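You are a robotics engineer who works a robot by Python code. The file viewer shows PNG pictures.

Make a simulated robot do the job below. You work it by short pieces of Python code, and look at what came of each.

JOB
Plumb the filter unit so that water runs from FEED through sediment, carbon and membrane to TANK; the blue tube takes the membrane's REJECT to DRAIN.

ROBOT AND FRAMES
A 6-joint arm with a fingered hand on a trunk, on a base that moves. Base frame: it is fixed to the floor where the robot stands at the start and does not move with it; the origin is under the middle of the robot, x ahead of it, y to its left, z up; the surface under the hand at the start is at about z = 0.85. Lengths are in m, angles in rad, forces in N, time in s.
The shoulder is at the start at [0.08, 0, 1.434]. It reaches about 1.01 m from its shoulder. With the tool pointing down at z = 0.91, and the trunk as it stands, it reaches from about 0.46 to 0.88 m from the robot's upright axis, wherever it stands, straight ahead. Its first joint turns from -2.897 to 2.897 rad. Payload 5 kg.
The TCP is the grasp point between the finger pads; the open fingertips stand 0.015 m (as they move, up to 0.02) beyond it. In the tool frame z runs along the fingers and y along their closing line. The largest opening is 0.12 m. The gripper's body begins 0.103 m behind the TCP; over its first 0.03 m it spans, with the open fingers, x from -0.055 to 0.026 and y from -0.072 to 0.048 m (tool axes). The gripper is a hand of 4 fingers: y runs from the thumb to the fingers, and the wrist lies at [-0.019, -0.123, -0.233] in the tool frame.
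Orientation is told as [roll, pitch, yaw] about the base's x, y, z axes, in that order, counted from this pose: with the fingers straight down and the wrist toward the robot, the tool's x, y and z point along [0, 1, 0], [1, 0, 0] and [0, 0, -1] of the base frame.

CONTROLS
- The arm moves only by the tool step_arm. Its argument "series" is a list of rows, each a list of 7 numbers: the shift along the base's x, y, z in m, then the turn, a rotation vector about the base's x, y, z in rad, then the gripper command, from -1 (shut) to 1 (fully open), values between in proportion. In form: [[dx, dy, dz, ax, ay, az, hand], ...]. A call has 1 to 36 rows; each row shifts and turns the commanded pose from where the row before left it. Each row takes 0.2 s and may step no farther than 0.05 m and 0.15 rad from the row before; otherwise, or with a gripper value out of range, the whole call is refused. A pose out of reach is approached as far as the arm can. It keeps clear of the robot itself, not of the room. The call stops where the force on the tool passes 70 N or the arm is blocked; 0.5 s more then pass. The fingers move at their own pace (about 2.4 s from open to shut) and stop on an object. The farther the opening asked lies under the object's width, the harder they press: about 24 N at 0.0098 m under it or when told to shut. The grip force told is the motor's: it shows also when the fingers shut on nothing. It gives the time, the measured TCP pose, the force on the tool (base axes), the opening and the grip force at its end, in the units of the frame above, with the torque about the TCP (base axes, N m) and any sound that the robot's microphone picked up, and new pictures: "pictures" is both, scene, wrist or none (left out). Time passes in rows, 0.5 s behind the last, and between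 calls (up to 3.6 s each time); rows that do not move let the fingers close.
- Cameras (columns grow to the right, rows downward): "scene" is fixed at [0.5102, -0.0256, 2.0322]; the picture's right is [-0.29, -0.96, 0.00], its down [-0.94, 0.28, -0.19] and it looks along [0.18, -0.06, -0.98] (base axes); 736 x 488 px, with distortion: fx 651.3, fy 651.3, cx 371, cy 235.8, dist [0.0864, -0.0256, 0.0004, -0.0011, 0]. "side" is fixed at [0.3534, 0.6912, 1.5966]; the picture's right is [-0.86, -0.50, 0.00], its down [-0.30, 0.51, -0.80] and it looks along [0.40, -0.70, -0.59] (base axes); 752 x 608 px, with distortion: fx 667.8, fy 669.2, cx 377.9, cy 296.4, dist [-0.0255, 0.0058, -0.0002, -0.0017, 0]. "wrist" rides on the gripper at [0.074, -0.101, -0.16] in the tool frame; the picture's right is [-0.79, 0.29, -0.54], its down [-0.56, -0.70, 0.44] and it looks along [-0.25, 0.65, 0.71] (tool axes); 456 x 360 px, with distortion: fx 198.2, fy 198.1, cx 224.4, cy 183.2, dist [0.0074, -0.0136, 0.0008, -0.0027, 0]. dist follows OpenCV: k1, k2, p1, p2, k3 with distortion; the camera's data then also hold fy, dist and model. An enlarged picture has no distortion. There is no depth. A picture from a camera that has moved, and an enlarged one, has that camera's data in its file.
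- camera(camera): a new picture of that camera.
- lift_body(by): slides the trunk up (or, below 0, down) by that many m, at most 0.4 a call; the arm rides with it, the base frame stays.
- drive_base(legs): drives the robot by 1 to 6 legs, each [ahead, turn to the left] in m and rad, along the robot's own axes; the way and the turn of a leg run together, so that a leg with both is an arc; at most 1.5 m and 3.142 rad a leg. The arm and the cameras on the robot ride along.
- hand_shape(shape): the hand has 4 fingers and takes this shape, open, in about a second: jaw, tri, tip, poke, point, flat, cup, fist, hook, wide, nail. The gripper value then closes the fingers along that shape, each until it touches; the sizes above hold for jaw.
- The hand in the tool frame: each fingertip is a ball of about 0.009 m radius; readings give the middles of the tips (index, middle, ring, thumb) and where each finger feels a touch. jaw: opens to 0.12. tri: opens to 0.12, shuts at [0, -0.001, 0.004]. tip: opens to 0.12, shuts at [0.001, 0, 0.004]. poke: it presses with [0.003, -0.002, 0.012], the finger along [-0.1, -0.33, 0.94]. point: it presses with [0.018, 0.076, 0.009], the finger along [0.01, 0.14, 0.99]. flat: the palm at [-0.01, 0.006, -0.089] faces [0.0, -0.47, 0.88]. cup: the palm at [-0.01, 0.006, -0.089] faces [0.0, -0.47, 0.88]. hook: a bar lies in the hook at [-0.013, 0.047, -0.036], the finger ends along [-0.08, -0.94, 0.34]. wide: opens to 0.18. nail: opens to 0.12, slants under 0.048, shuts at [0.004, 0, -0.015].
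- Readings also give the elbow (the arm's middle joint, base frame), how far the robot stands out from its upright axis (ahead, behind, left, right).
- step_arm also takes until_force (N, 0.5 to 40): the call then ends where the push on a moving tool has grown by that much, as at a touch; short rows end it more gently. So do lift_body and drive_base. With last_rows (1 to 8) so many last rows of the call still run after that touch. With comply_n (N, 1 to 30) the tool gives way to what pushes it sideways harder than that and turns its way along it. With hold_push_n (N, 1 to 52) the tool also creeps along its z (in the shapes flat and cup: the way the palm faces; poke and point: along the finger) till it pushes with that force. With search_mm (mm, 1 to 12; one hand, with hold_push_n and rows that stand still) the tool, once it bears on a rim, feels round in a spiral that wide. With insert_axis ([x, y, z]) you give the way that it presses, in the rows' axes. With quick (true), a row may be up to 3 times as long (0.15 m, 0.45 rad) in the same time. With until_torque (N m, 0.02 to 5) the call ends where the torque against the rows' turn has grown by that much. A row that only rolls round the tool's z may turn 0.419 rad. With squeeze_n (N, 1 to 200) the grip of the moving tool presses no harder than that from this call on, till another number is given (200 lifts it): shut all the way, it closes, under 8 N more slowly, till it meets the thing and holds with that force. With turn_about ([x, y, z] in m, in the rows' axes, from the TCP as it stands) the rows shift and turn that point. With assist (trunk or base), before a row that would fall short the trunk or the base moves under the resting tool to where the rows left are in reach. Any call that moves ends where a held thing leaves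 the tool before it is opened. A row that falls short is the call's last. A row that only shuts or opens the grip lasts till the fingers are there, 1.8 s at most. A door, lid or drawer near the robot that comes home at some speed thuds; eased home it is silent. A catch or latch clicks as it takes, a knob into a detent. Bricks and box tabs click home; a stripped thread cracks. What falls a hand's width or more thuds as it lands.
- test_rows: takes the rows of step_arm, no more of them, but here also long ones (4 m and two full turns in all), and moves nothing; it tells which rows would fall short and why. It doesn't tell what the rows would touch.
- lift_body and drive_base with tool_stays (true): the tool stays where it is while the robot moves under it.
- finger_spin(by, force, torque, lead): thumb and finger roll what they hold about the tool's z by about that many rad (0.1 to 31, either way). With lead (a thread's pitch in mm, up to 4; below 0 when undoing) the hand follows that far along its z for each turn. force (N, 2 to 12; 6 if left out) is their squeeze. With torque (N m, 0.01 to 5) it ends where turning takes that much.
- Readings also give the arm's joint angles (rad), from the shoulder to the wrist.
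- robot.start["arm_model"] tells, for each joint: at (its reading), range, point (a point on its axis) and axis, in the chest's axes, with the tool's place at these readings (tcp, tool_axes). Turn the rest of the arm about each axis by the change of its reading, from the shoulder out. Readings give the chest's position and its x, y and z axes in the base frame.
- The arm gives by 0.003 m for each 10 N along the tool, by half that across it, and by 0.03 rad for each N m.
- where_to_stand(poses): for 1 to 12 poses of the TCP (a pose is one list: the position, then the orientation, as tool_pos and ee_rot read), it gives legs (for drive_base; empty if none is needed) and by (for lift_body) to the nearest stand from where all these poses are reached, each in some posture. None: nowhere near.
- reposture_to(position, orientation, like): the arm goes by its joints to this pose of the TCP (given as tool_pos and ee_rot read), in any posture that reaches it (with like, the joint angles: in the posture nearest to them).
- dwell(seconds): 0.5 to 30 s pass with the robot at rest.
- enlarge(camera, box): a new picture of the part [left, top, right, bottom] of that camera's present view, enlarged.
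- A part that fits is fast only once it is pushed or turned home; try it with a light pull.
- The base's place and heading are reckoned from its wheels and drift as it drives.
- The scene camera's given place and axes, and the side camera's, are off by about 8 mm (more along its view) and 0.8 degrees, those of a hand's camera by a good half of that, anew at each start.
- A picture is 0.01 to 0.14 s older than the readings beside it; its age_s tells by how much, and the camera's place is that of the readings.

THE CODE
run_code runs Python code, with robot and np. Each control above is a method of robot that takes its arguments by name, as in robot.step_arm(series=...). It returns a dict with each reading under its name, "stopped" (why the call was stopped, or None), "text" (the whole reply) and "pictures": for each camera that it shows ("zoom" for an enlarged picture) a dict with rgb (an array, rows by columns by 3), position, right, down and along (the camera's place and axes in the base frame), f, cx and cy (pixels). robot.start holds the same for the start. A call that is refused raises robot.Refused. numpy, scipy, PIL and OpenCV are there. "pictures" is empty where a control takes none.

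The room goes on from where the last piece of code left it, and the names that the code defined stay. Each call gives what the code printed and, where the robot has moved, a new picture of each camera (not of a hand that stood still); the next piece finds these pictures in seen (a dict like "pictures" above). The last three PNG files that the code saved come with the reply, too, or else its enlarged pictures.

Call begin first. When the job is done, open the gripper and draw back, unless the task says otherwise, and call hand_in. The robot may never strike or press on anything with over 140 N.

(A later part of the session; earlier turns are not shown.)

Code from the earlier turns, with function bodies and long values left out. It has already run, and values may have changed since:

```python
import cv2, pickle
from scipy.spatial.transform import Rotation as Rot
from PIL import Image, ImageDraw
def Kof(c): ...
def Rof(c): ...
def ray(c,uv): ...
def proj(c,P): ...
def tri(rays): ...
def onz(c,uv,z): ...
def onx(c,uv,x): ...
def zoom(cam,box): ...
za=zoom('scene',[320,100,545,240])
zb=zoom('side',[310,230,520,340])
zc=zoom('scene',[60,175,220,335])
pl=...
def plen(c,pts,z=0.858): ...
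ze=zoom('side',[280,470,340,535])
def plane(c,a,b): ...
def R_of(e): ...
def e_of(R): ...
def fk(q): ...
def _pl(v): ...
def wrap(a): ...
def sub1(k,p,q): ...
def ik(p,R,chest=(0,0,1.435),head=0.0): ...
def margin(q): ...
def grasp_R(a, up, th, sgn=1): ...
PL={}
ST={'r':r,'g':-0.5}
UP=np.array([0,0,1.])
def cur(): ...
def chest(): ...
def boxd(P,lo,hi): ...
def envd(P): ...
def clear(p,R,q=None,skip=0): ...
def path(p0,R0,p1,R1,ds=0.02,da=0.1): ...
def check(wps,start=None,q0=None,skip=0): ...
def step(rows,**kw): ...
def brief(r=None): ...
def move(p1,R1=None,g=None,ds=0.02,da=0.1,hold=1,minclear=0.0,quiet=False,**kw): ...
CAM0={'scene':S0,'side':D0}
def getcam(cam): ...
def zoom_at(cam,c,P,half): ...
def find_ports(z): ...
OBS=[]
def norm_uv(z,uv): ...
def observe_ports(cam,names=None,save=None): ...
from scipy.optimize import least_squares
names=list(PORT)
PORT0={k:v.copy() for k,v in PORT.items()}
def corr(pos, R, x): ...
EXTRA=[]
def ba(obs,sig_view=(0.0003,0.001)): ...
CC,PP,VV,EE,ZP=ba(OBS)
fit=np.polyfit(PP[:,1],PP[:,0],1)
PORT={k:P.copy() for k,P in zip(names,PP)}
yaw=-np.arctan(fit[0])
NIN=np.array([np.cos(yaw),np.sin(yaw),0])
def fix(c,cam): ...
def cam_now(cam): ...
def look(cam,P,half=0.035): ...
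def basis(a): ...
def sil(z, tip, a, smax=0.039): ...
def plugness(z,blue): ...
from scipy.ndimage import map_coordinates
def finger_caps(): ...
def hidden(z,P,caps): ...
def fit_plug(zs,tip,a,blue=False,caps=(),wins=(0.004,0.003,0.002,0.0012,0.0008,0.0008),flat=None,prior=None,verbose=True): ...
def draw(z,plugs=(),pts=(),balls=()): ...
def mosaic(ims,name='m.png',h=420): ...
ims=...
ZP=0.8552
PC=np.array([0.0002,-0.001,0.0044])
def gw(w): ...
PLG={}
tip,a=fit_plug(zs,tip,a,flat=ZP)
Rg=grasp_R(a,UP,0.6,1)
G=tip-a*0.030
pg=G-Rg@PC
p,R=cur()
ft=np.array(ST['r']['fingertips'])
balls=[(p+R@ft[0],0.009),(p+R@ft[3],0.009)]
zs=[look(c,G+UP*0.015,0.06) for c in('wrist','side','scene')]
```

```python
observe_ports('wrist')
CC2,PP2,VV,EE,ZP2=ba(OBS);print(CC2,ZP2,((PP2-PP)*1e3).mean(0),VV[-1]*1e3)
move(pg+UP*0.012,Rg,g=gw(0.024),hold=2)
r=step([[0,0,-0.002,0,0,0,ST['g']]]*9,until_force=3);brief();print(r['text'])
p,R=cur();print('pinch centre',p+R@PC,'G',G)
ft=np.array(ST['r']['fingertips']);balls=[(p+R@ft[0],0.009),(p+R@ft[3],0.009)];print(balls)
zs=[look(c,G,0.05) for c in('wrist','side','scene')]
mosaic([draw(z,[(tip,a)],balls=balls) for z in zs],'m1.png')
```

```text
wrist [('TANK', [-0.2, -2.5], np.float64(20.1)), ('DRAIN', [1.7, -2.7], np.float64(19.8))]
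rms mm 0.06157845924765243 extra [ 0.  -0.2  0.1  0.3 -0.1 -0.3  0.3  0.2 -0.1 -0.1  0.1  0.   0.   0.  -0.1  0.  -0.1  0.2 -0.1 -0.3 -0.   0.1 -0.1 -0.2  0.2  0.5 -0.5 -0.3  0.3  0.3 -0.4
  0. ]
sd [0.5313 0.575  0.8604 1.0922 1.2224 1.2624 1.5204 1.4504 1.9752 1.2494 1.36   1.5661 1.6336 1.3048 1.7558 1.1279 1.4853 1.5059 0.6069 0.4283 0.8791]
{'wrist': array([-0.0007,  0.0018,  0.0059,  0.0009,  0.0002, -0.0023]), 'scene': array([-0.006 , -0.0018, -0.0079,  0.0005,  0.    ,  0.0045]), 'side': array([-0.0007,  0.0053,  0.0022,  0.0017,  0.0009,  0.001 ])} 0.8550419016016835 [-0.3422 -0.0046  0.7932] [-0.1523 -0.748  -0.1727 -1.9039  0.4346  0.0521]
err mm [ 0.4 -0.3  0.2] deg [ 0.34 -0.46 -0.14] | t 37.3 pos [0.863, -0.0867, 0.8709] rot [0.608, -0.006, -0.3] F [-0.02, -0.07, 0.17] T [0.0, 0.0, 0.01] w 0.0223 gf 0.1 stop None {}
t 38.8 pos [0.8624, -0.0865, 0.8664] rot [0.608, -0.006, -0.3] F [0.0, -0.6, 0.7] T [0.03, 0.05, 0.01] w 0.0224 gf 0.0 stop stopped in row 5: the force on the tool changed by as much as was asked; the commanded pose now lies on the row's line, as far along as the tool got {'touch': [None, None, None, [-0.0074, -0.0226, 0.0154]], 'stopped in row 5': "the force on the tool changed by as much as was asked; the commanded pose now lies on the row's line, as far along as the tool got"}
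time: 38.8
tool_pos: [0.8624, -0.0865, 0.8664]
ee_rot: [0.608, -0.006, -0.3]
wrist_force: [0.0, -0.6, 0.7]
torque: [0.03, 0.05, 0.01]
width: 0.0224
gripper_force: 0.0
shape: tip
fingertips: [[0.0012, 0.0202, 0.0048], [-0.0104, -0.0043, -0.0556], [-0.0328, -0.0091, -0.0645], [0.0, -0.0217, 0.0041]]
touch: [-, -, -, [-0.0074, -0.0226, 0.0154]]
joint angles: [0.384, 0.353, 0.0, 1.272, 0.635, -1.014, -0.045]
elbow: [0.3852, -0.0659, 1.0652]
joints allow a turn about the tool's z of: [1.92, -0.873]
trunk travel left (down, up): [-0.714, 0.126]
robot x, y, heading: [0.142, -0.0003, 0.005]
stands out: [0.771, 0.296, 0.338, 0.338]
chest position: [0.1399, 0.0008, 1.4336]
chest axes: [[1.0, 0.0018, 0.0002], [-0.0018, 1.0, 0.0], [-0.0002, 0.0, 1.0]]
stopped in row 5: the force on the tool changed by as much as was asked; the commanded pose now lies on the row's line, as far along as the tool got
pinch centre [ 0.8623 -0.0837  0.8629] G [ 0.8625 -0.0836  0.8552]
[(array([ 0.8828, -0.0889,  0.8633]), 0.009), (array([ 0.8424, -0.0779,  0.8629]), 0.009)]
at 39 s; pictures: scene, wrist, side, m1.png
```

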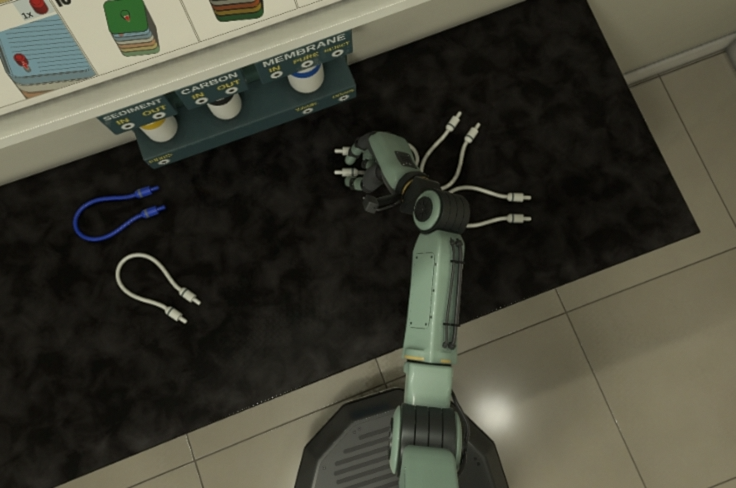

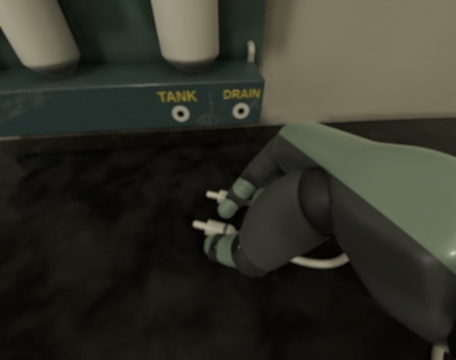

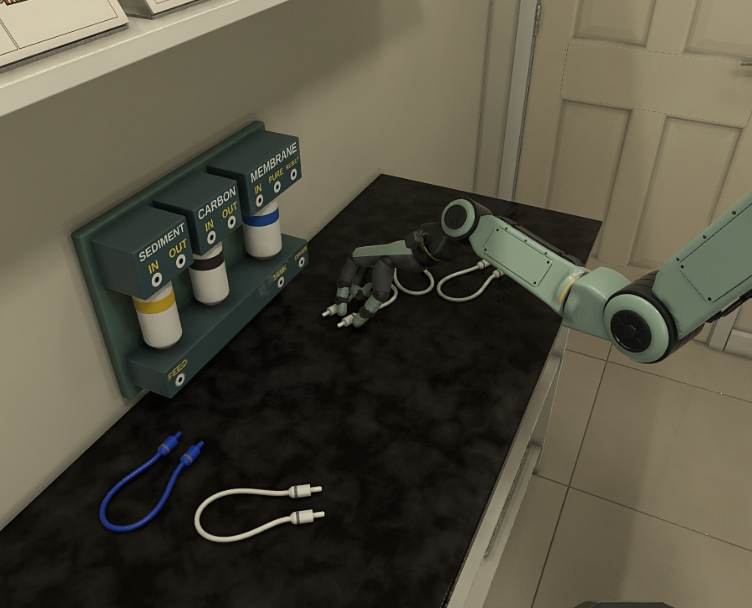

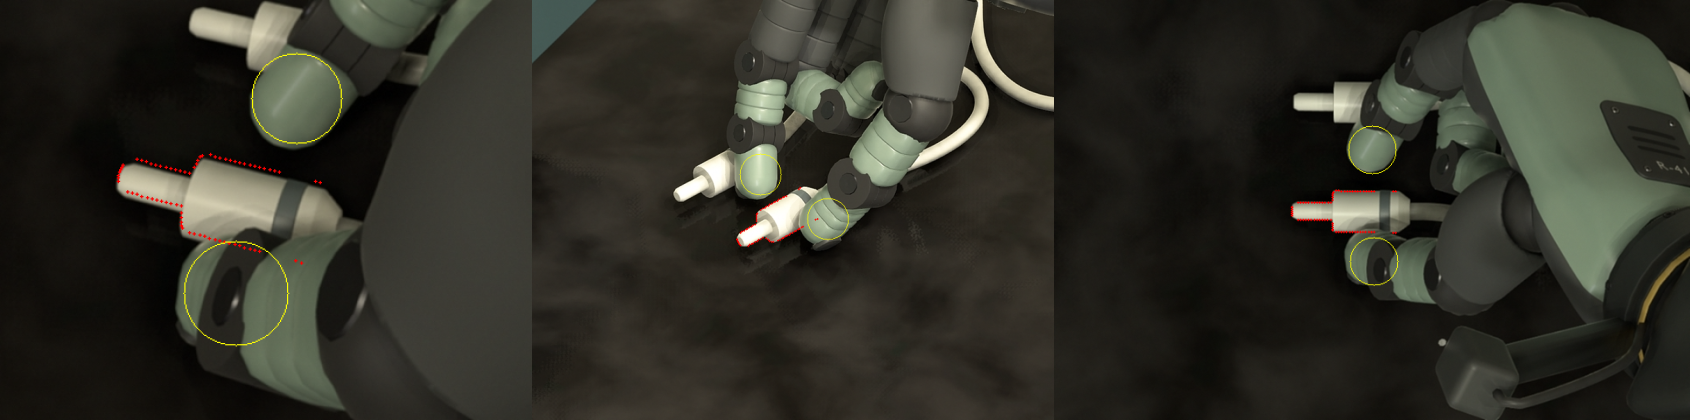

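```python
CC=CC2;PP=PP2;PORT={k:P.copy() for k,P in zip(names,PP)};ZC=0.8495;ZP=0.856
r=step([[0,0,0.0003,0,0,0,ST['g']]]+[[0,0,0,0,0,0,-1]]*5,squeeze_n=15);brief();print(r['fingertips'])
def views(P,half=0.05,cams=('wrist','side','scene')): return [look(c,P,half) for c in cams]
def tipballs():
    p,R=cur();ft=np.array(ST['r']['fingertips']);return [(p+R@ft[0],0.009),(p+R@ft[3],0.009)]
zs=views(G);t1,a1=fit_plug(zs,tip,a,caps=finger_caps());p,R=cur();print('in tool: centre',R.T@(t1-a1*0.03-p),'axis',R.T@a1,t1)
mosaic([draw(z,[(t1,a1)],balls=tipballs()) for z in zs],'m1.png')
r=step([[0,0,0.004,0,0,0,-1]]*6+[[0,0,0,0,0,0,-1]]*2);brief();print(r['fingertips'])
zs=views(G+UP*0.024);t1,a1=fit_plug(zs,t1+UP*0.024,a1,caps=finger_caps());p,R=cur();print('in tool: centre',R.T@(t1-a1*0.03-p),'axis',R.T@a1,t1,a1)
mosaic([draw(z,[(t1,a1)],balls=tipballs()) for z in zs],'m2.png')
```

```text
t 40.9 pos [0.8626, -0.0865, 0.8665] rot [0.608, -0.006, -0.3] F [0.06, 0.17, 0.91] T [-0.01, 0.01, -0.01] w 0.0084 gf 6.9 stop None {'touch': [[-0.0003, 0.0063, 0.0066], None, None, [-0.0009, -0.0071, 0.0059]]}
[[0.0021, 0.0123, 0.0054], [-0.0114, -0.0035, -0.0678], [-0.0331, -0.0074, -0.0759], [-0.0001, -0.0152, 0.0038]]
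fit n [47, 60, 53] med mm 0.06 inl 1.0
in tool: centre [-0.0046  0.0008  0.0103] axis [ 0.8237 -0.0284  0.5663] [ 0.8721 -0.0558  0.8556]
t 42.7 pos [0.8637, -0.0867, 0.8887] rot [0.608, -0.006, -0.3] F [-0.3, -0.4, -0.1] T [-0.02, 0.0, 0.04] w 0.0 gf 2.6 stop stopped in row 7: the held thing left the tool; the commanded pose is now the measured one {'stopped in row 7': 'the held thing left the tool; the commanded pose is now the measured one'}
[[0.0023, 0.0089, 0.0049], [-0.0121, -0.0037, -0.0562], [-0.0331, -0.0086, -0.0654], [-0.0004, -0.0089, 0.0028]]
fit n [2, 7, 6] med mm 0.22 inl 0.69
in tool: centre [-0.0089  0.0028  0.0107] axis [0.7202 0.0512 0.6919] [ 0.8763 -0.0608  0.8701] [ 0.3413  0.9269 -0.1561]
at 43 s; pictures: scene, wrist, side, m1.png, m2.png
```

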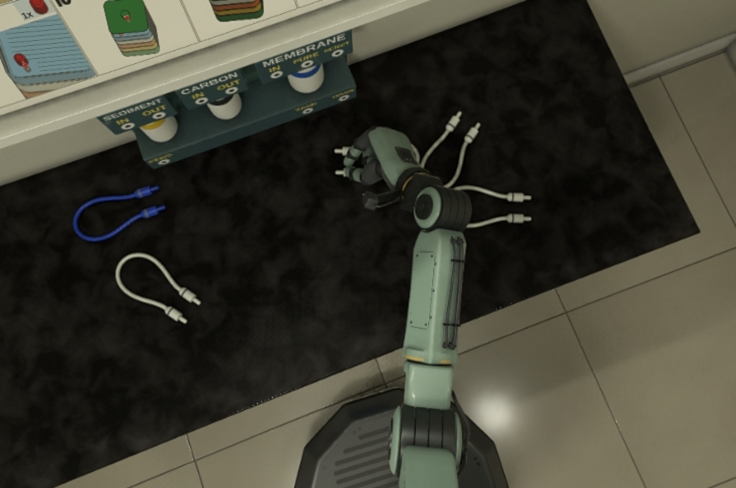

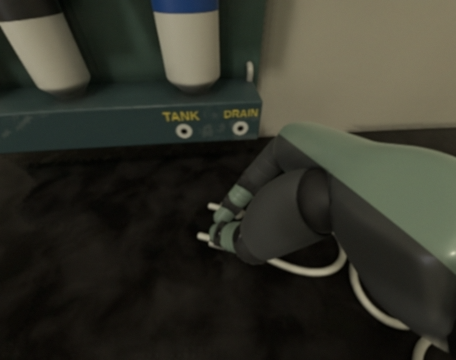

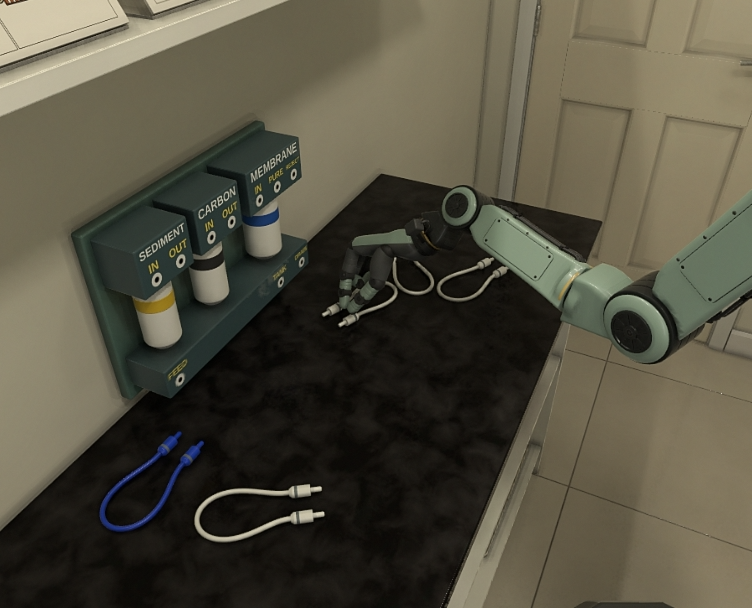

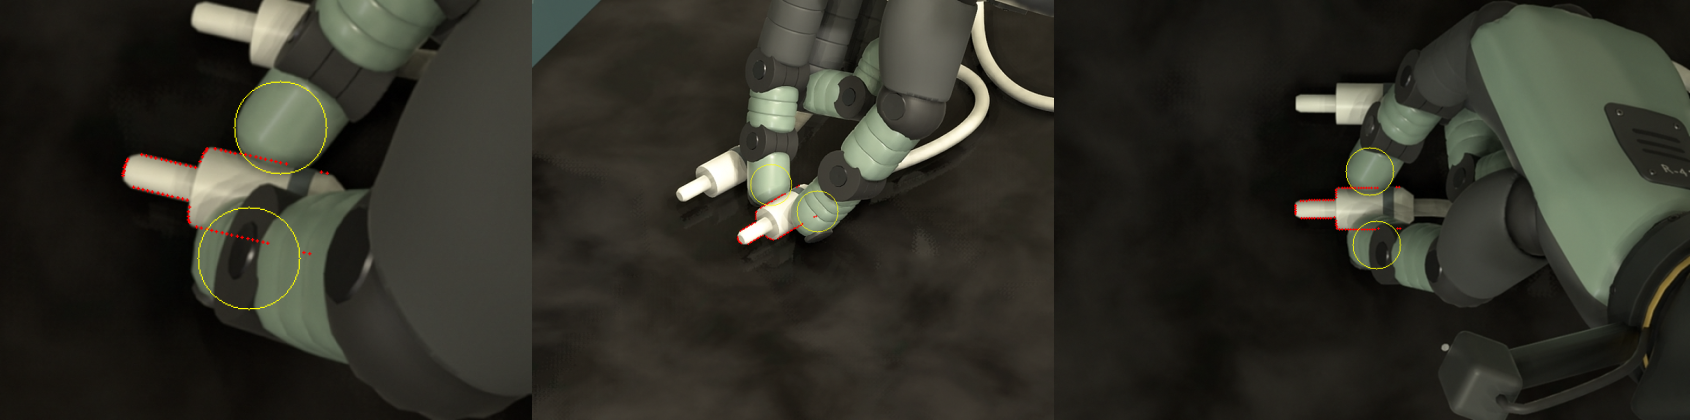

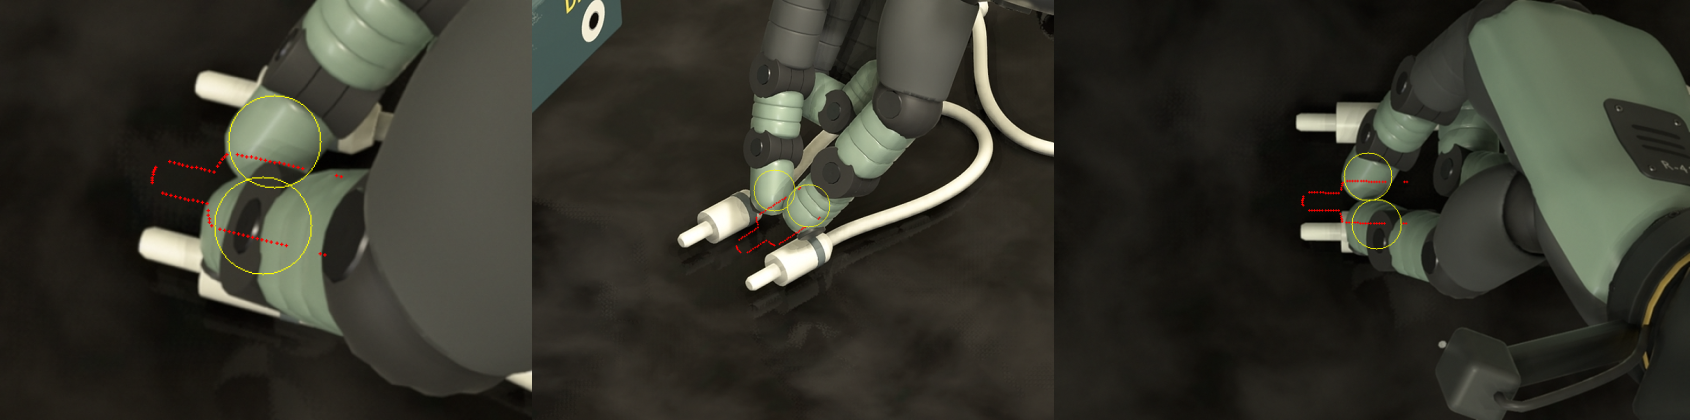

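```python
p,R=cur();move(p+UP*0.08,g=gw(0.02))
P=np.array([0.72,0.10,1.05]);v=cam_now('side')['position']-P;v/=np.linalg.norm(v);print(v)
zt=-(UP-v*(v@UP));zt/=np.linalg.norm(zt);Rv=np.array([v,np.cross(zt,v),zt]).T
print(check([(P,Rv)]));move(P,Rv)
def shape(s):
    r=robot.hand_shape(shape=s);ST['r']=r;ST['g']=1.0;return r
def grip(g,n=6,**kw): return step([[0,0,0,0,0,0,g]]*n,**kw)
def grid(z):
    p,R=cur();im=draw(z,balls=tipballs())
    for zz in(-0.02,-0.01,0,0.01,0.02):
        for yy in(-0.03,-0.02,-0.01,0,0.01,0.02,0.03):
            q=proj(z,p+R@np.array([0,yy,zz]));cv2.circle(im,(int(round(q[0])),int(round(q[1]))),2,(255,0,0) if (yy,zz)!=(0,0) else (0,255,255),-1)
    return im
ims=[]
for sh,ws in(('tip',(0.015,)),('tri',(0.015,)),('nail',(0.04,0.025,0.015,0.005))):
    shape(sh)
    for w in ws:
        r=grip(gw(w),n=12,squeeze_n=200);print(sh,w,r['width'],r['fingertips']);p,R=cur();ims.append(grid(look('side',p+R@np.array([0,0,-0.015]),0.055)))
mosaic(ims[:3],'m1.png',500);mosaic(ims[3:],'m2.png',500)
```

```text
err mm [-1.  -0.1  1. ] deg [-0.02  0.13 -0.17] | t 44.1 pos [0.8627, -0.0868, 0.9697] rot [0.607, -0.004, -0.303] F [0.1, 0.2, -0.3] T [-0.03, 0.02, 0.0] w 0.0196 gf 0.1 stop None {}
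[-0.4156  0.6718  0.6131]
{'ok': True, 'margin': 0.17, 'clear': (0.0765, 'h4/unit'), 'q': array([ 0.21,  0.37,  0.  ,  1.78,  0.92, -1.84, -0.12])}
err mm [-0.9  0.5 -0.2] deg [ 0.06 -0.1   0.  ] | t 47.3 pos [0.7191, 0.1005, 1.0498] rot [0.66, -0.002, 0.554] F [-0.4, -0.7, -0.8] T [0.01, -0.01, -0.01] w 0.0196 gf 0.1 stop None {}
tip 0.015 0.0109 [[0.0021, 0.0146, 0.0052], [-0.0119, -0.0042, -0.0551], [-0.0328, -0.008, -0.0645], [-0.0001, -0.0169, 0.004]]
tri 0.015 0.0133 [[0.0104, 0.0161, 0.0048], [-0.012, 0.0162, 0.004], [-0.0326, -0.0078, -0.0657], [0.0002, -0.0167, 0.0045]]
nail 0.04 0.039 [[0.0028, 0.028, -0.0147], [-0.0122, -0.0046, -0.0545], [-0.0326, -0.0078, -0.0657], [0.0033, -0.0298, -0.0156]]
nail 0.025 0.0247 [[0.0039, 0.0214, -0.0151], [-0.0123, -0.0061, -0.0552], [-0.0326, -0.0078, -0.0657], [0.003, -0.0221, -0.0157]]
nail 0.015 0.0138 [[0.0046, 0.0157, -0.0154], [-0.0109, -0.0037, -0.0563], [-0.0325, -0.0088, -0.0646], [0.0024, -0.0167, -0.0163]]
nail 0.005 0.0025 [[0.0051, 0.0109, -0.0142], [-0.0107, -0.0047, -0.0546], [-0.0325, -0.0088, -0.0646], [0.0035, -0.0124, -0.0172]]
at 73 s; pictures: scene, wrist, side, m1.png, m2.png
```

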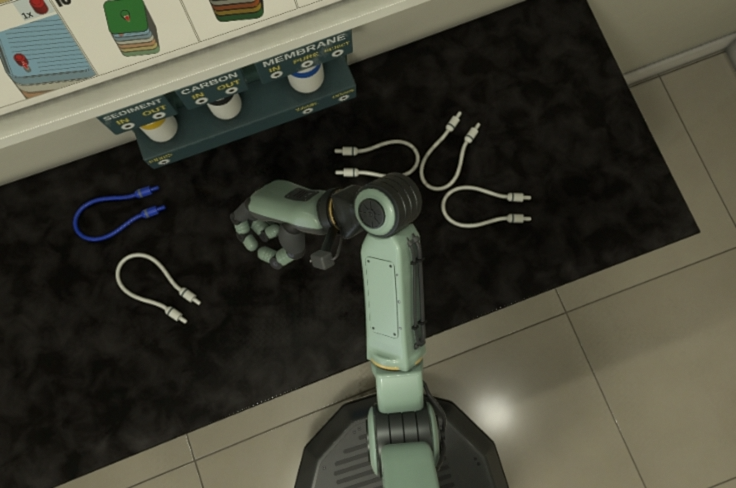

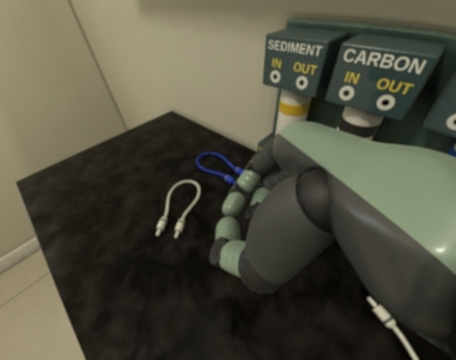

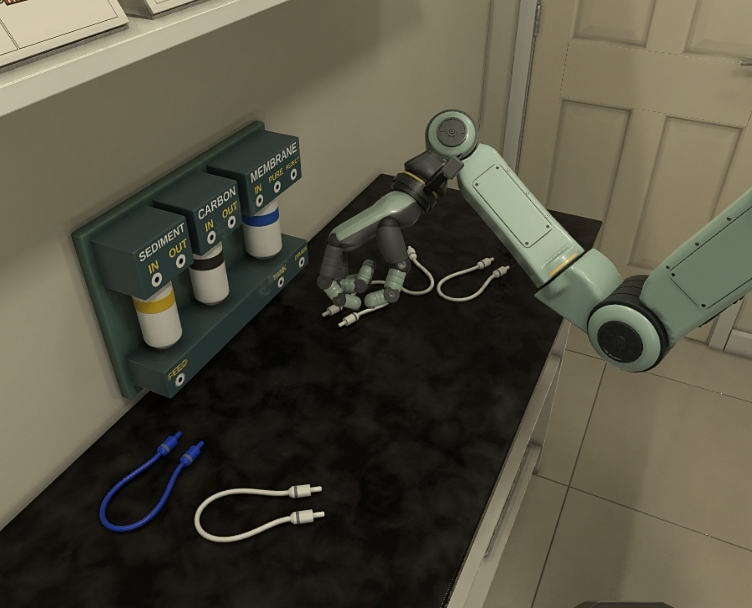

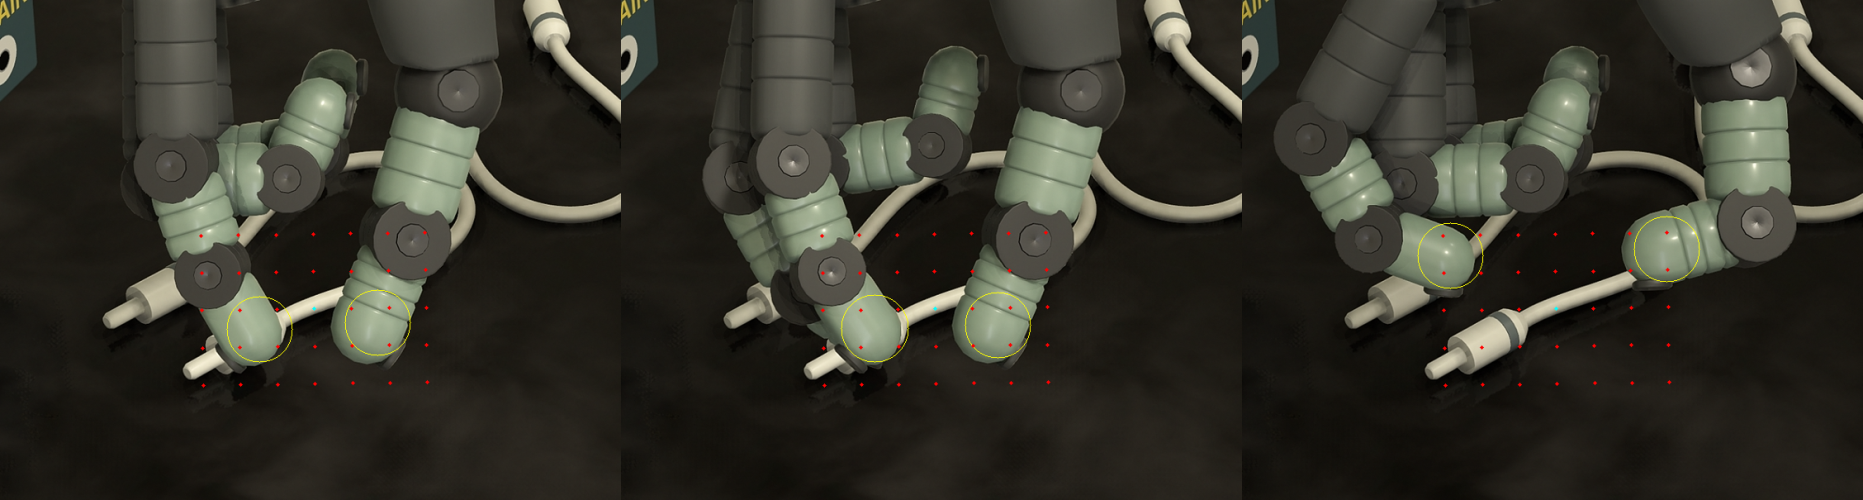

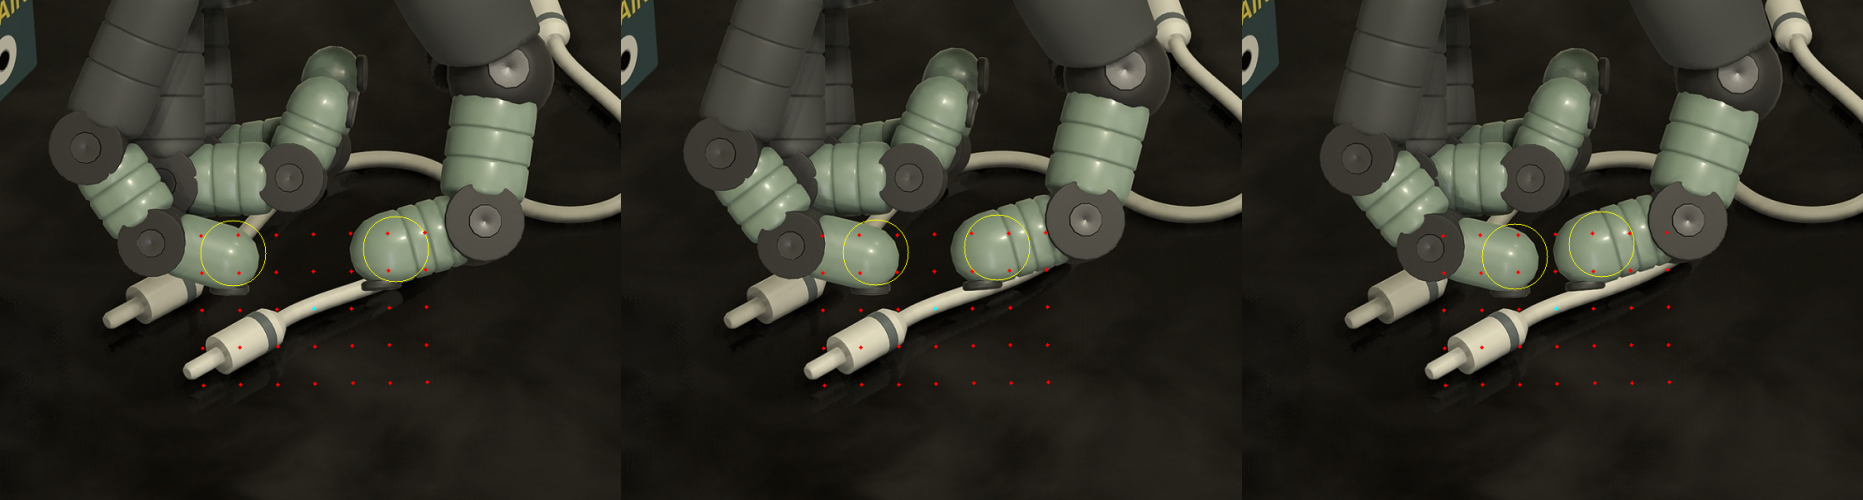

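```python
shape('tip');grip(gw(0.026),n=10)
tip,a=PLG['A2'];tip=tip+np.array([-0.002,0.001,0]);zs=views(tip-a*0.02,0.035,('scene','side'));tip,a=fit_plug(zs,tip,a,flat=ZP);print(tip,a)
PC=np.array([0.001,0.0,0.0048])
def hover(tip,a,th,s=0.029,h=0.03,sgn=1,w=0.024,roll=0.0,approach=0.07):
    ah=np.array([a[0],a[1],0]);ah/=np.linalg.norm(ah)
    up=Rot.from_rotvec(ah*roll).apply(UP);Rg=grasp_R(ah,up,th,sgn);G=tip-a*s;pg=G-Rg@PC
    if approach: move(pg+UP*approach,Rg,g=gw(w),quiet=True)
    move(pg+UP*h,Rg,g=gw(w),hold=2,quiet=True);return pg,Rg
pg,Rg=hover(tip,a,0.0,h=0.02);move(pg+UP*0.011,Rg,hold=2)
r=step([[0,0,-0.0015,0,0,0,ST['g']]]*9,until_force=3);brief();p,R=cur();print('pinch',p+R@PC,r['fingertips'])
r=step([[0,0,0,0,0,0,ST['g']]]*6,hold_push_n=4);brief();p,R=cur();print('pinch',p+R@PC,r['fingertips'])
r=step([[0,0,0,0,0,0,-1]]*6,hold_push_n=4,squeeze_n=10);brief();p,R=cur();print('pinch',p+R@PC,r['fingertips'])
def inhand(t,a_,blue=False,name='m1.png',cams=('wrist','side','scene'),half=0.045,pts=(),**kw):
    zs=views(t-a_*0.022,half,cams);t1,a1=fit_plug(zs,t,a_,blue=blue,caps=finger_caps(),**kw);p,R=cur()
    c=R.T@(t1-p);al=R.T@a1;s_=(c-PC)@al;off=c-al*s_-PC
    print('tip',t1,'axis',a1,'| tool: s mm',round(s_*1e3,1),'off mm',(off*1e3).round(1),'tilt',round(np.degrees(np.arctan2(al[2],al[0])),1),'side',round(np.degrees(np.arcsin(al[1])),1))
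    ST['hand']=(c,al);mosaic([draw(z,[(t1,a1)],pts=pts) for z in zs],name);return t1,a1
def held():
    p,R=cur();c,al=ST['hand'];return p+R@c,R@al
t1,a1=inhand(tip,a)
```

```text
fit n [77, 44] med mm 0.04 inl 0.98
[ 0.8698 -0.057   0.8558] [0.2872 0.9579 0.    ]
err mm [2.  1.3 1.2] deg [ 0.08 -0.14 -0.15] | t 83.8 pos [0.8632, -0.0845, 0.8728] rot [0.002, -0.002, -0.294] F [-0.27, 0.06, -0.03] T [0.02, 0.03, -0.01] w 0.0226 gf 0.1 stop None {}
t 85.8 pos [0.8633, -0.0852, 0.8652] rot [0.002, -0.003, -0.294] F [0.1, 0.1, 1.6] T [0.02, -0.02, -0.01] w 0.0216 gf 0.0 stop stopped in row 7: the force on the tool changed by as much as was asked; the commanded pose now lies on the row's line, as far along as the tool got {'touch': [[0.0056, 0.0235, 0.0167], None, None, None], 'stopped in row 7': "the force on the tool changed by as much as was asked; the commanded pose now lies on the row's line, as far along as the tool got"}
pinch [ 0.8636 -0.0842  0.8604] [[0.0013, 0.0199, 0.0055], [-0.0119, -0.0039, -0.0548], [-0.0325, -0.0088, -0.0646], [0.0003, -0.0217, 0.0049]]
t 87.1 pos [0.8626, -0.0847, 0.8658] rot [0.004, -0.007, -0.295] F [0.41, -0.41, 2.98] T [0.02, -0.06, -0.03] w 0.0242 gf 0.0 stop None {'touch': [[0.0043, 0.0226, 0.0153], None, None, [0.0045, -0.0243, 0.0148]]}
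pinch [ 0.8629 -0.0837  0.861 ] [[0.0013, 0.0199, 0.0055], [-0.0119, -0.0039, -0.0564], [-0.0325, -0.0088, -0.0646], [-0.0003, -0.0196, 0.0026]]
t 88.8 pos [0.863, -0.0846, 0.8662] rot [0.002, -0.007, -0.296] F [1.43, -0.67, 3.96] T [-0.06, -0.03, -0.02] w 0.0094 gf 9.8 stop None {'touch': [[0.0031, 0.0089, 0.009], None, None, [-0.0006, -0.0073, 0.0047]]}
pinch [ 0.8633 -0.0836  0.8614] [[0.0015, 0.0128, 0.005], [-0.0118, -0.0039, -0.0625], [-0.0337, -0.0084, -0.0719], [0.0, -0.014, 0.0031]]
fit n [58, 41, 4] med mm 0.1 inl 0.85
tip [ 0.8652 -0.0545  0.8628] axis [0.2231 0.9727 0.0644] | tool: s mm 28.8 off mm [-0.3 -4.6  0.4] tilt -3.6 side -4.0
at 89 s; pictures: scene, wrist, side, m1.png
```

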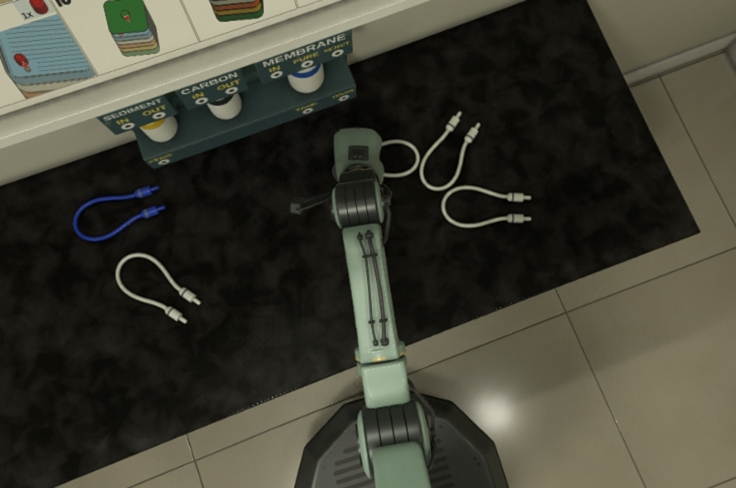

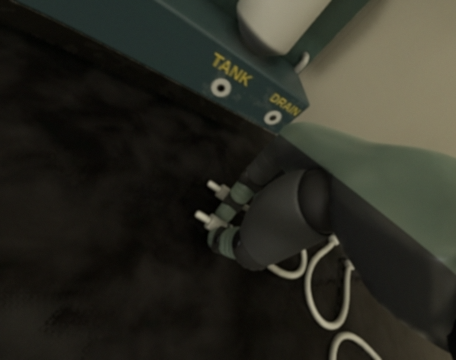

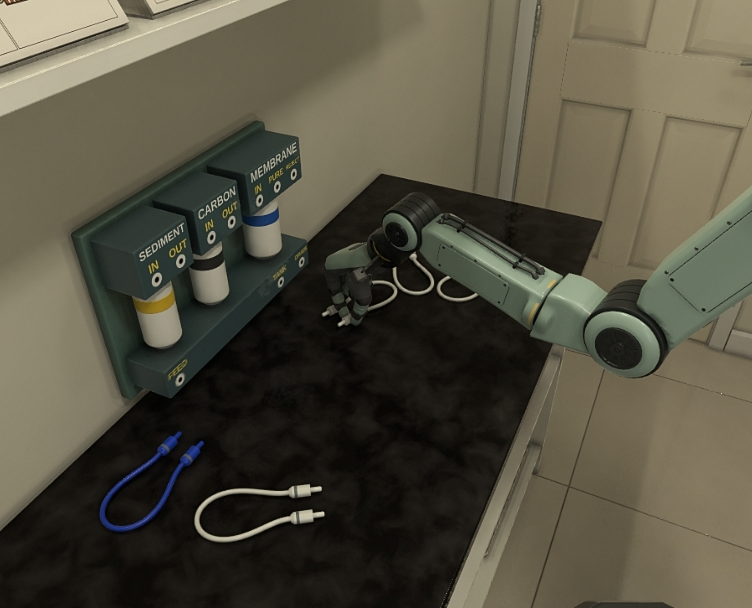

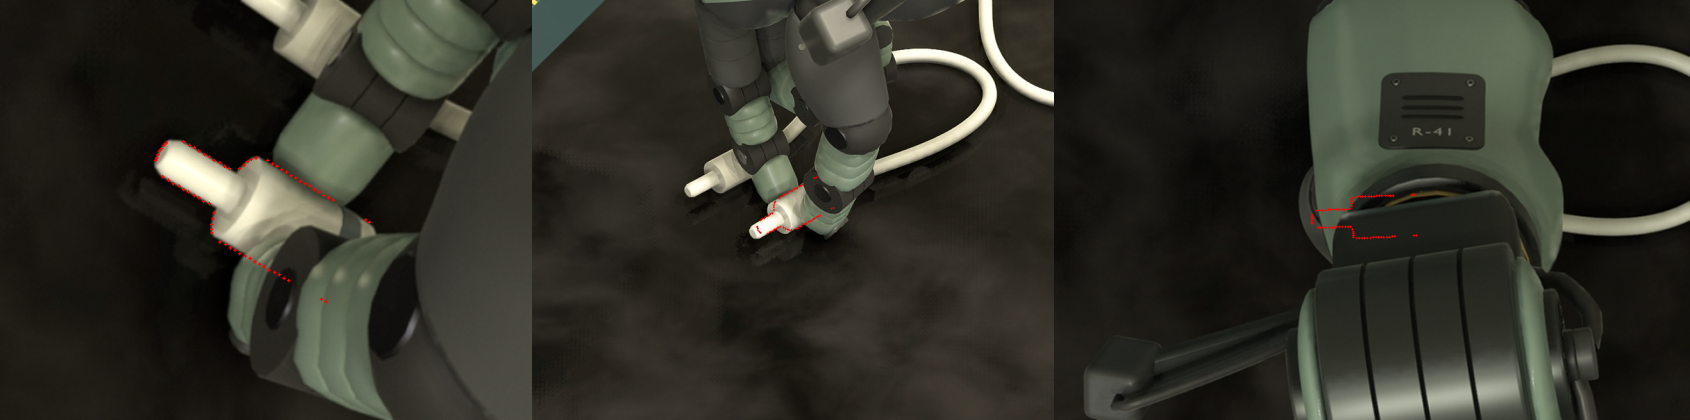

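```python
r=step([[0,0,0.003,0,0,0,-1]]*10+[[0,0,0,0,0,0,-1]]*4);brief();print(r['fingertips'])
p,R=cur()
t1,a1=inhand(p+R@(PC+[0.029,0,0.003]),R[:,0],cams=('wrist','side'),prior=(0.002,0.3))
r=robot.dwell(seconds=5);ST['r']=r;brief();print(r['fingertips'])
t1,a1=inhand(t1,a1,cams=('wrist','side'),prior=(0.002,0.3),name='m2.png')
```

```text
t 91.8 pos [0.8636, -0.0855, 0.8937] rot [0.004, -0.002, -0.296] F [-0.34, -0.15, -0.07] T [-0.02, 0.01, 0.0] w 0.0094 gf 10.0 stop None {'touch': [[0.0017, 0.0068, 0.0068], None, None, [-0.0003, -0.0072, 0.005]]}
[[0.0015, 0.0128, 0.005], [-0.0111, -0.0019, -0.07], [-0.0332, -0.0063, -0.0781], [0.0, -0.014, 0.0031]]
fit n [60, 44] med mm 0.08 inl 0.93
tip [ 0.8678 -0.056   0.8877] axis [0.2402 0.9701 0.0337] | tool: s mm 28.6 off mm [-0.1 -3.1  2.2] tilt -1.7 side -3.0
t 96.8 pos [0.8636, -0.0855, 0.8936] rot [0.004, -0.002, -0.296] F [-0.02, -0.13, 0.03] T [0.0, 0.03, -0.02] w 0.0096 gf 9.9 stop None {'touch': [[0.0027, 0.0073, 0.0072], None, None, [0.0003, -0.0071, 0.0045]]}
[[0.0015, 0.0128, 0.005], [-0.0111, -0.0019, -0.07], [-0.0332, -0.0063, -0.0781], [0.0009, -0.0143, 0.0031]]
fit n [60, 42] med mm 0.08 inl 0.97
tip [ 0.8686 -0.0558  0.8875] axis [0.2719 0.9619 0.0286] | tool: s mm 28.8 off mm [-0.  -3.3  2.1] tilt -1.4 side -1.2
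at 97 s; pictures: scene, wrist, side, m1.png, m2.png
```

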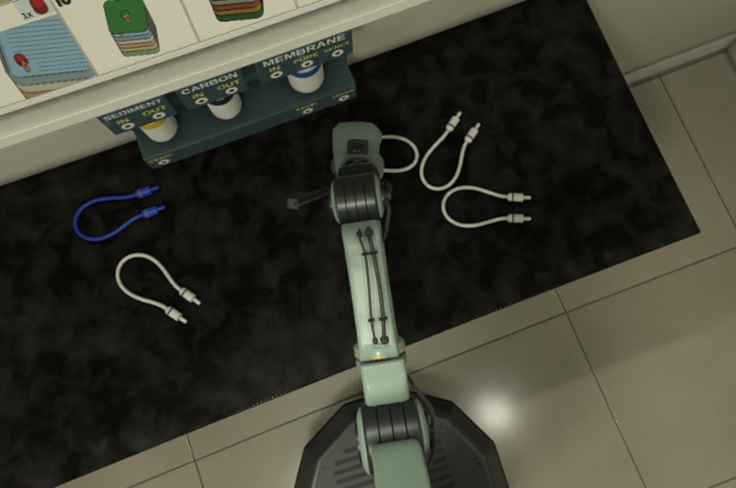

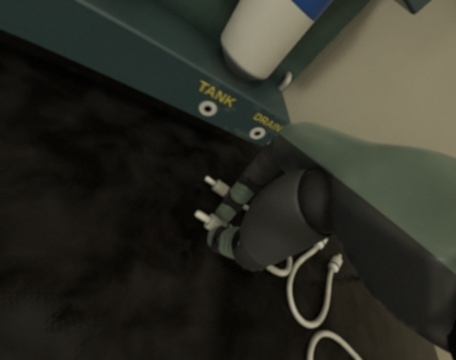

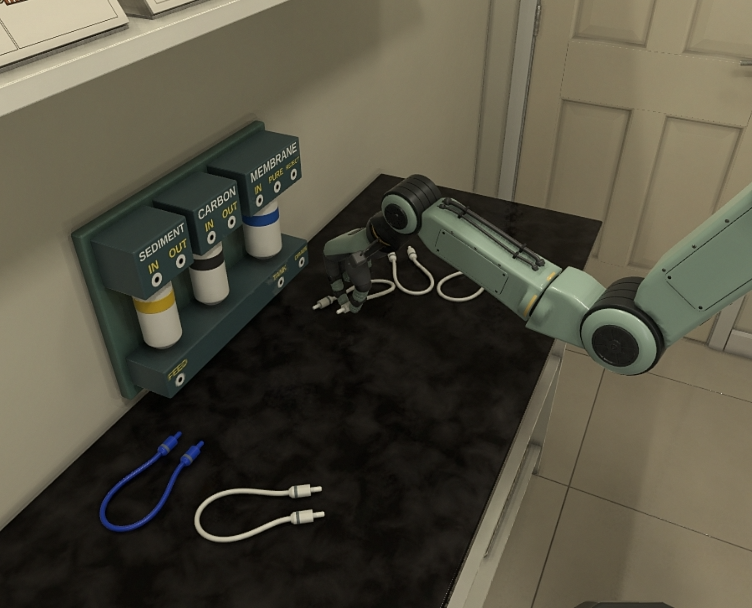

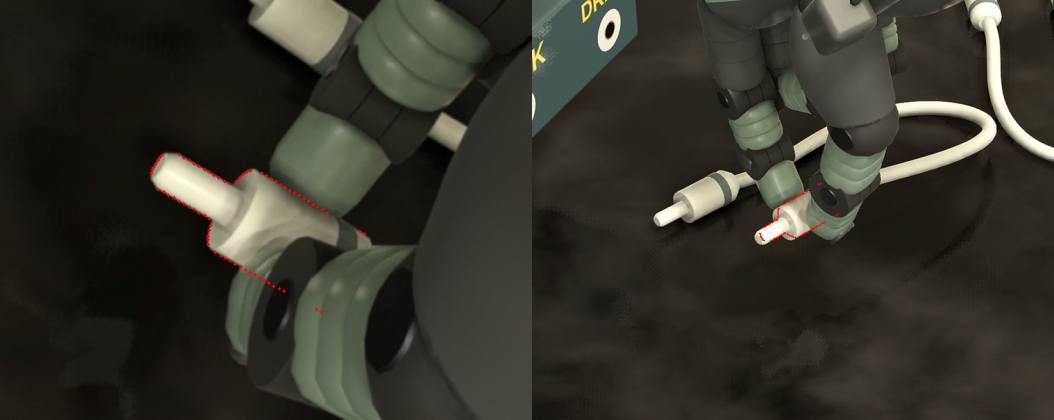

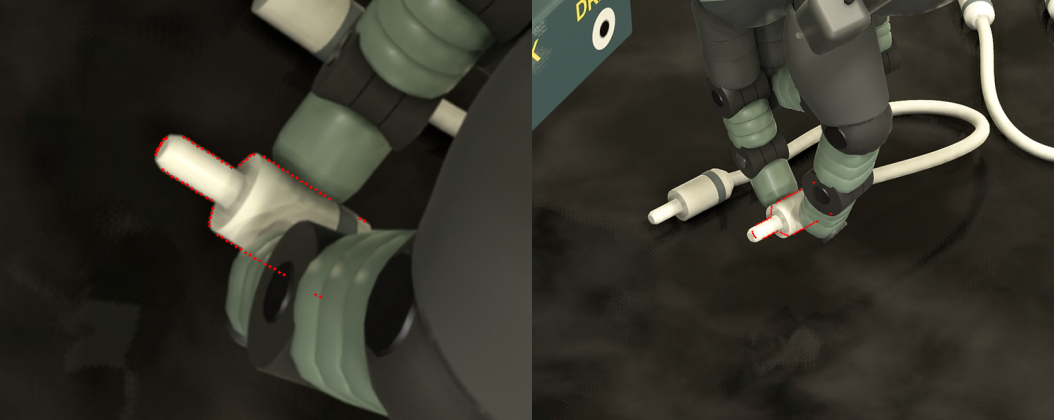

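```python
p,R=cur();move(p+UP*0.06,ds=0.008,hold=2)
z=look('side',cur()[0]+[0,-0.04,-0.04],0.14);im1=z['rgb']
move(p+UP*0.14,ds=0.008,hold=3);z=look('side',cur()[0]+[0,-0.04,-0.06],0.16);mosaic([im1,z['rgb']],'m1.png',600)
```

```text
err mm [-1.7  1.1  0.8] deg [0. 0. 0.] | t 98.9 pos [0.8619, -0.0844, 0.9544] rot [0.004, -0.002, -0.296] F [0.0, -0.3, 0.16] T [0.0, -0.01, 0.0] w 0.0107 gf 10.3 stop None {'touch': [[0.0017, 0.0081, 0.0065], None, None, [0.001, -0.0062, 0.0052]]}
err mm [ 0.7 -1.6 -1.2] deg [0. 0. 0.] | t 102.2 pos [0.8643, -0.0871, 1.0324] rot [0.004, -0.002, -0.296] F [-0.45, -0.26, 0.11] T [0.02, 0.0, 0.02] w 0.0108 gf 10.0 stop None {'touch': [[0.0031, 0.0072, 0.0065], None, None, [0.0014, -0.0066, 0.0051]]}
at 102 s; pictures: scene, wrist, side, m1.png
```

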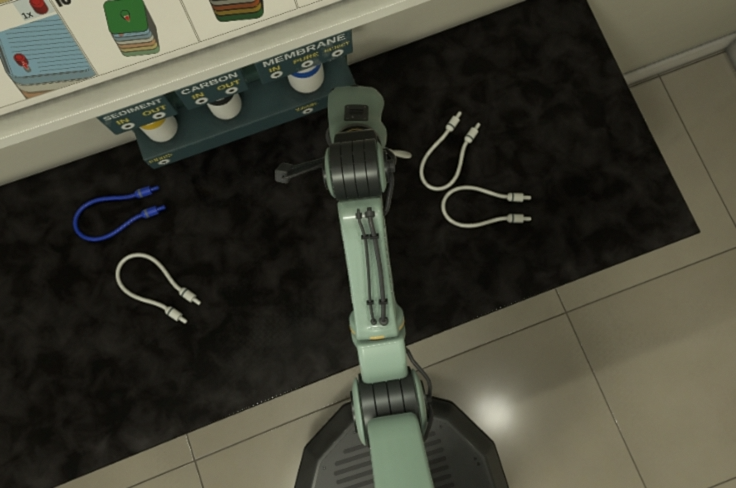

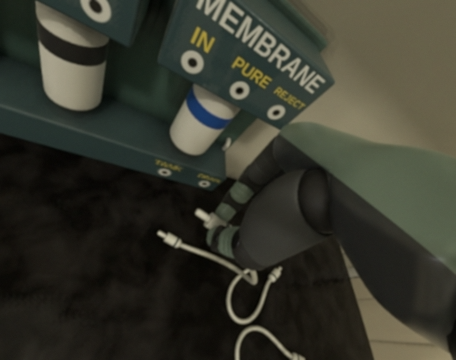

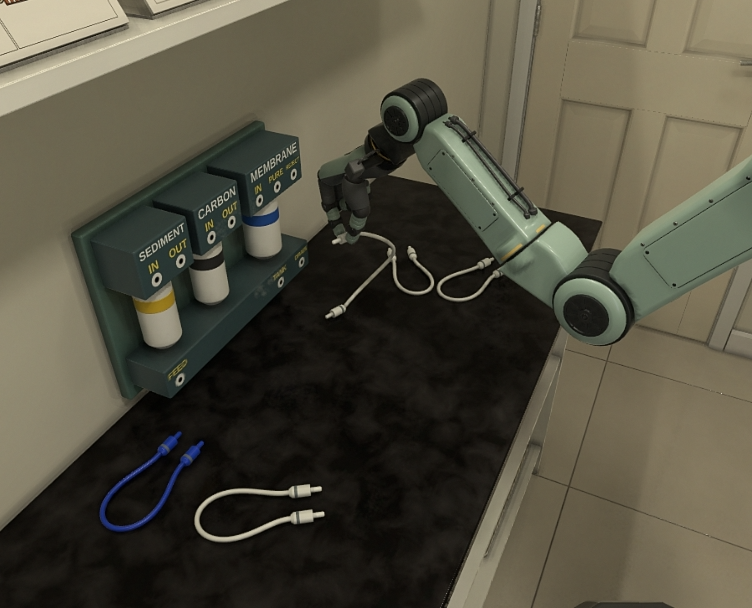

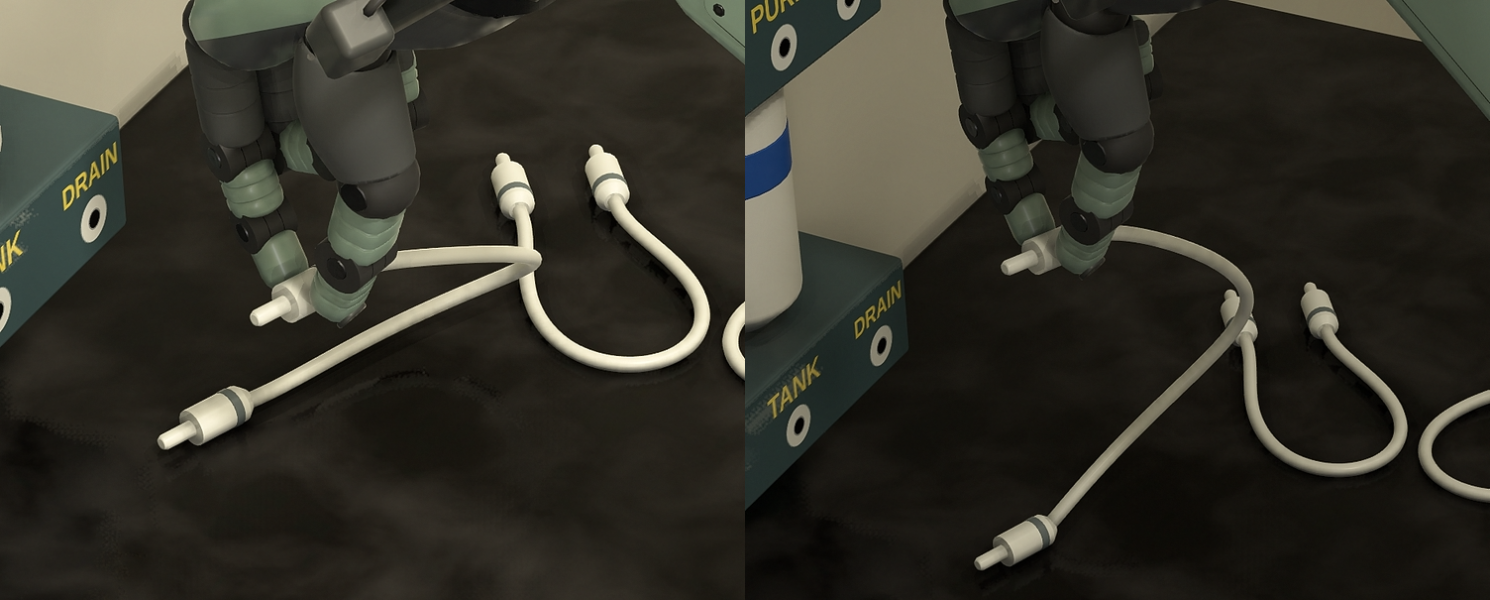

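```python
p,R=cur();move((0.80,-0.06,1.10),ds=0.008,hold=1,quiet=True)
move((0.80,0.0,1.10),grasp_R(NIN,UP,0.0),ds=0.008,da=0.06,hold=6)
zs=views(cur()[0]+[-0.02,0,-0.08],0.16,('side','scene'));mosaic([z['rgb'] for z in zs],'m1.png',600)
```

```text
Traceback (most recent call last):
  File "code20", line 3, in <module>
    move((0.80,0.0,1.10),grasp_R(NIN,UP,0.0),ds=0.008,da=0.06,hold=6)
    ~~~~^^^^^^^^^^^^^^^^^^^^^^^^^^^^^^^^^^^^^^^^^^^^^^^^^^^^^^^^^^^^^
  File "code8", line 50, in move
    if not ck['ok'] or ck['margin']<-0.02 or ck['clear'][0]<minclear: raise RuntimeError(str(ck))
                                                                      ^^^^^^^^^^^^^^^^^^^^^^^^^^^
RuntimeError: {'ok': True, 'margin': -0.19, 'clear': (0.0157, 'fore/shelf'), 'q': array([-0.21,  0.67,  0.  ,  1.62, -0.83, -2.2 ,  1.17])}
at 106 s; pictures: scene, wrist, side
```

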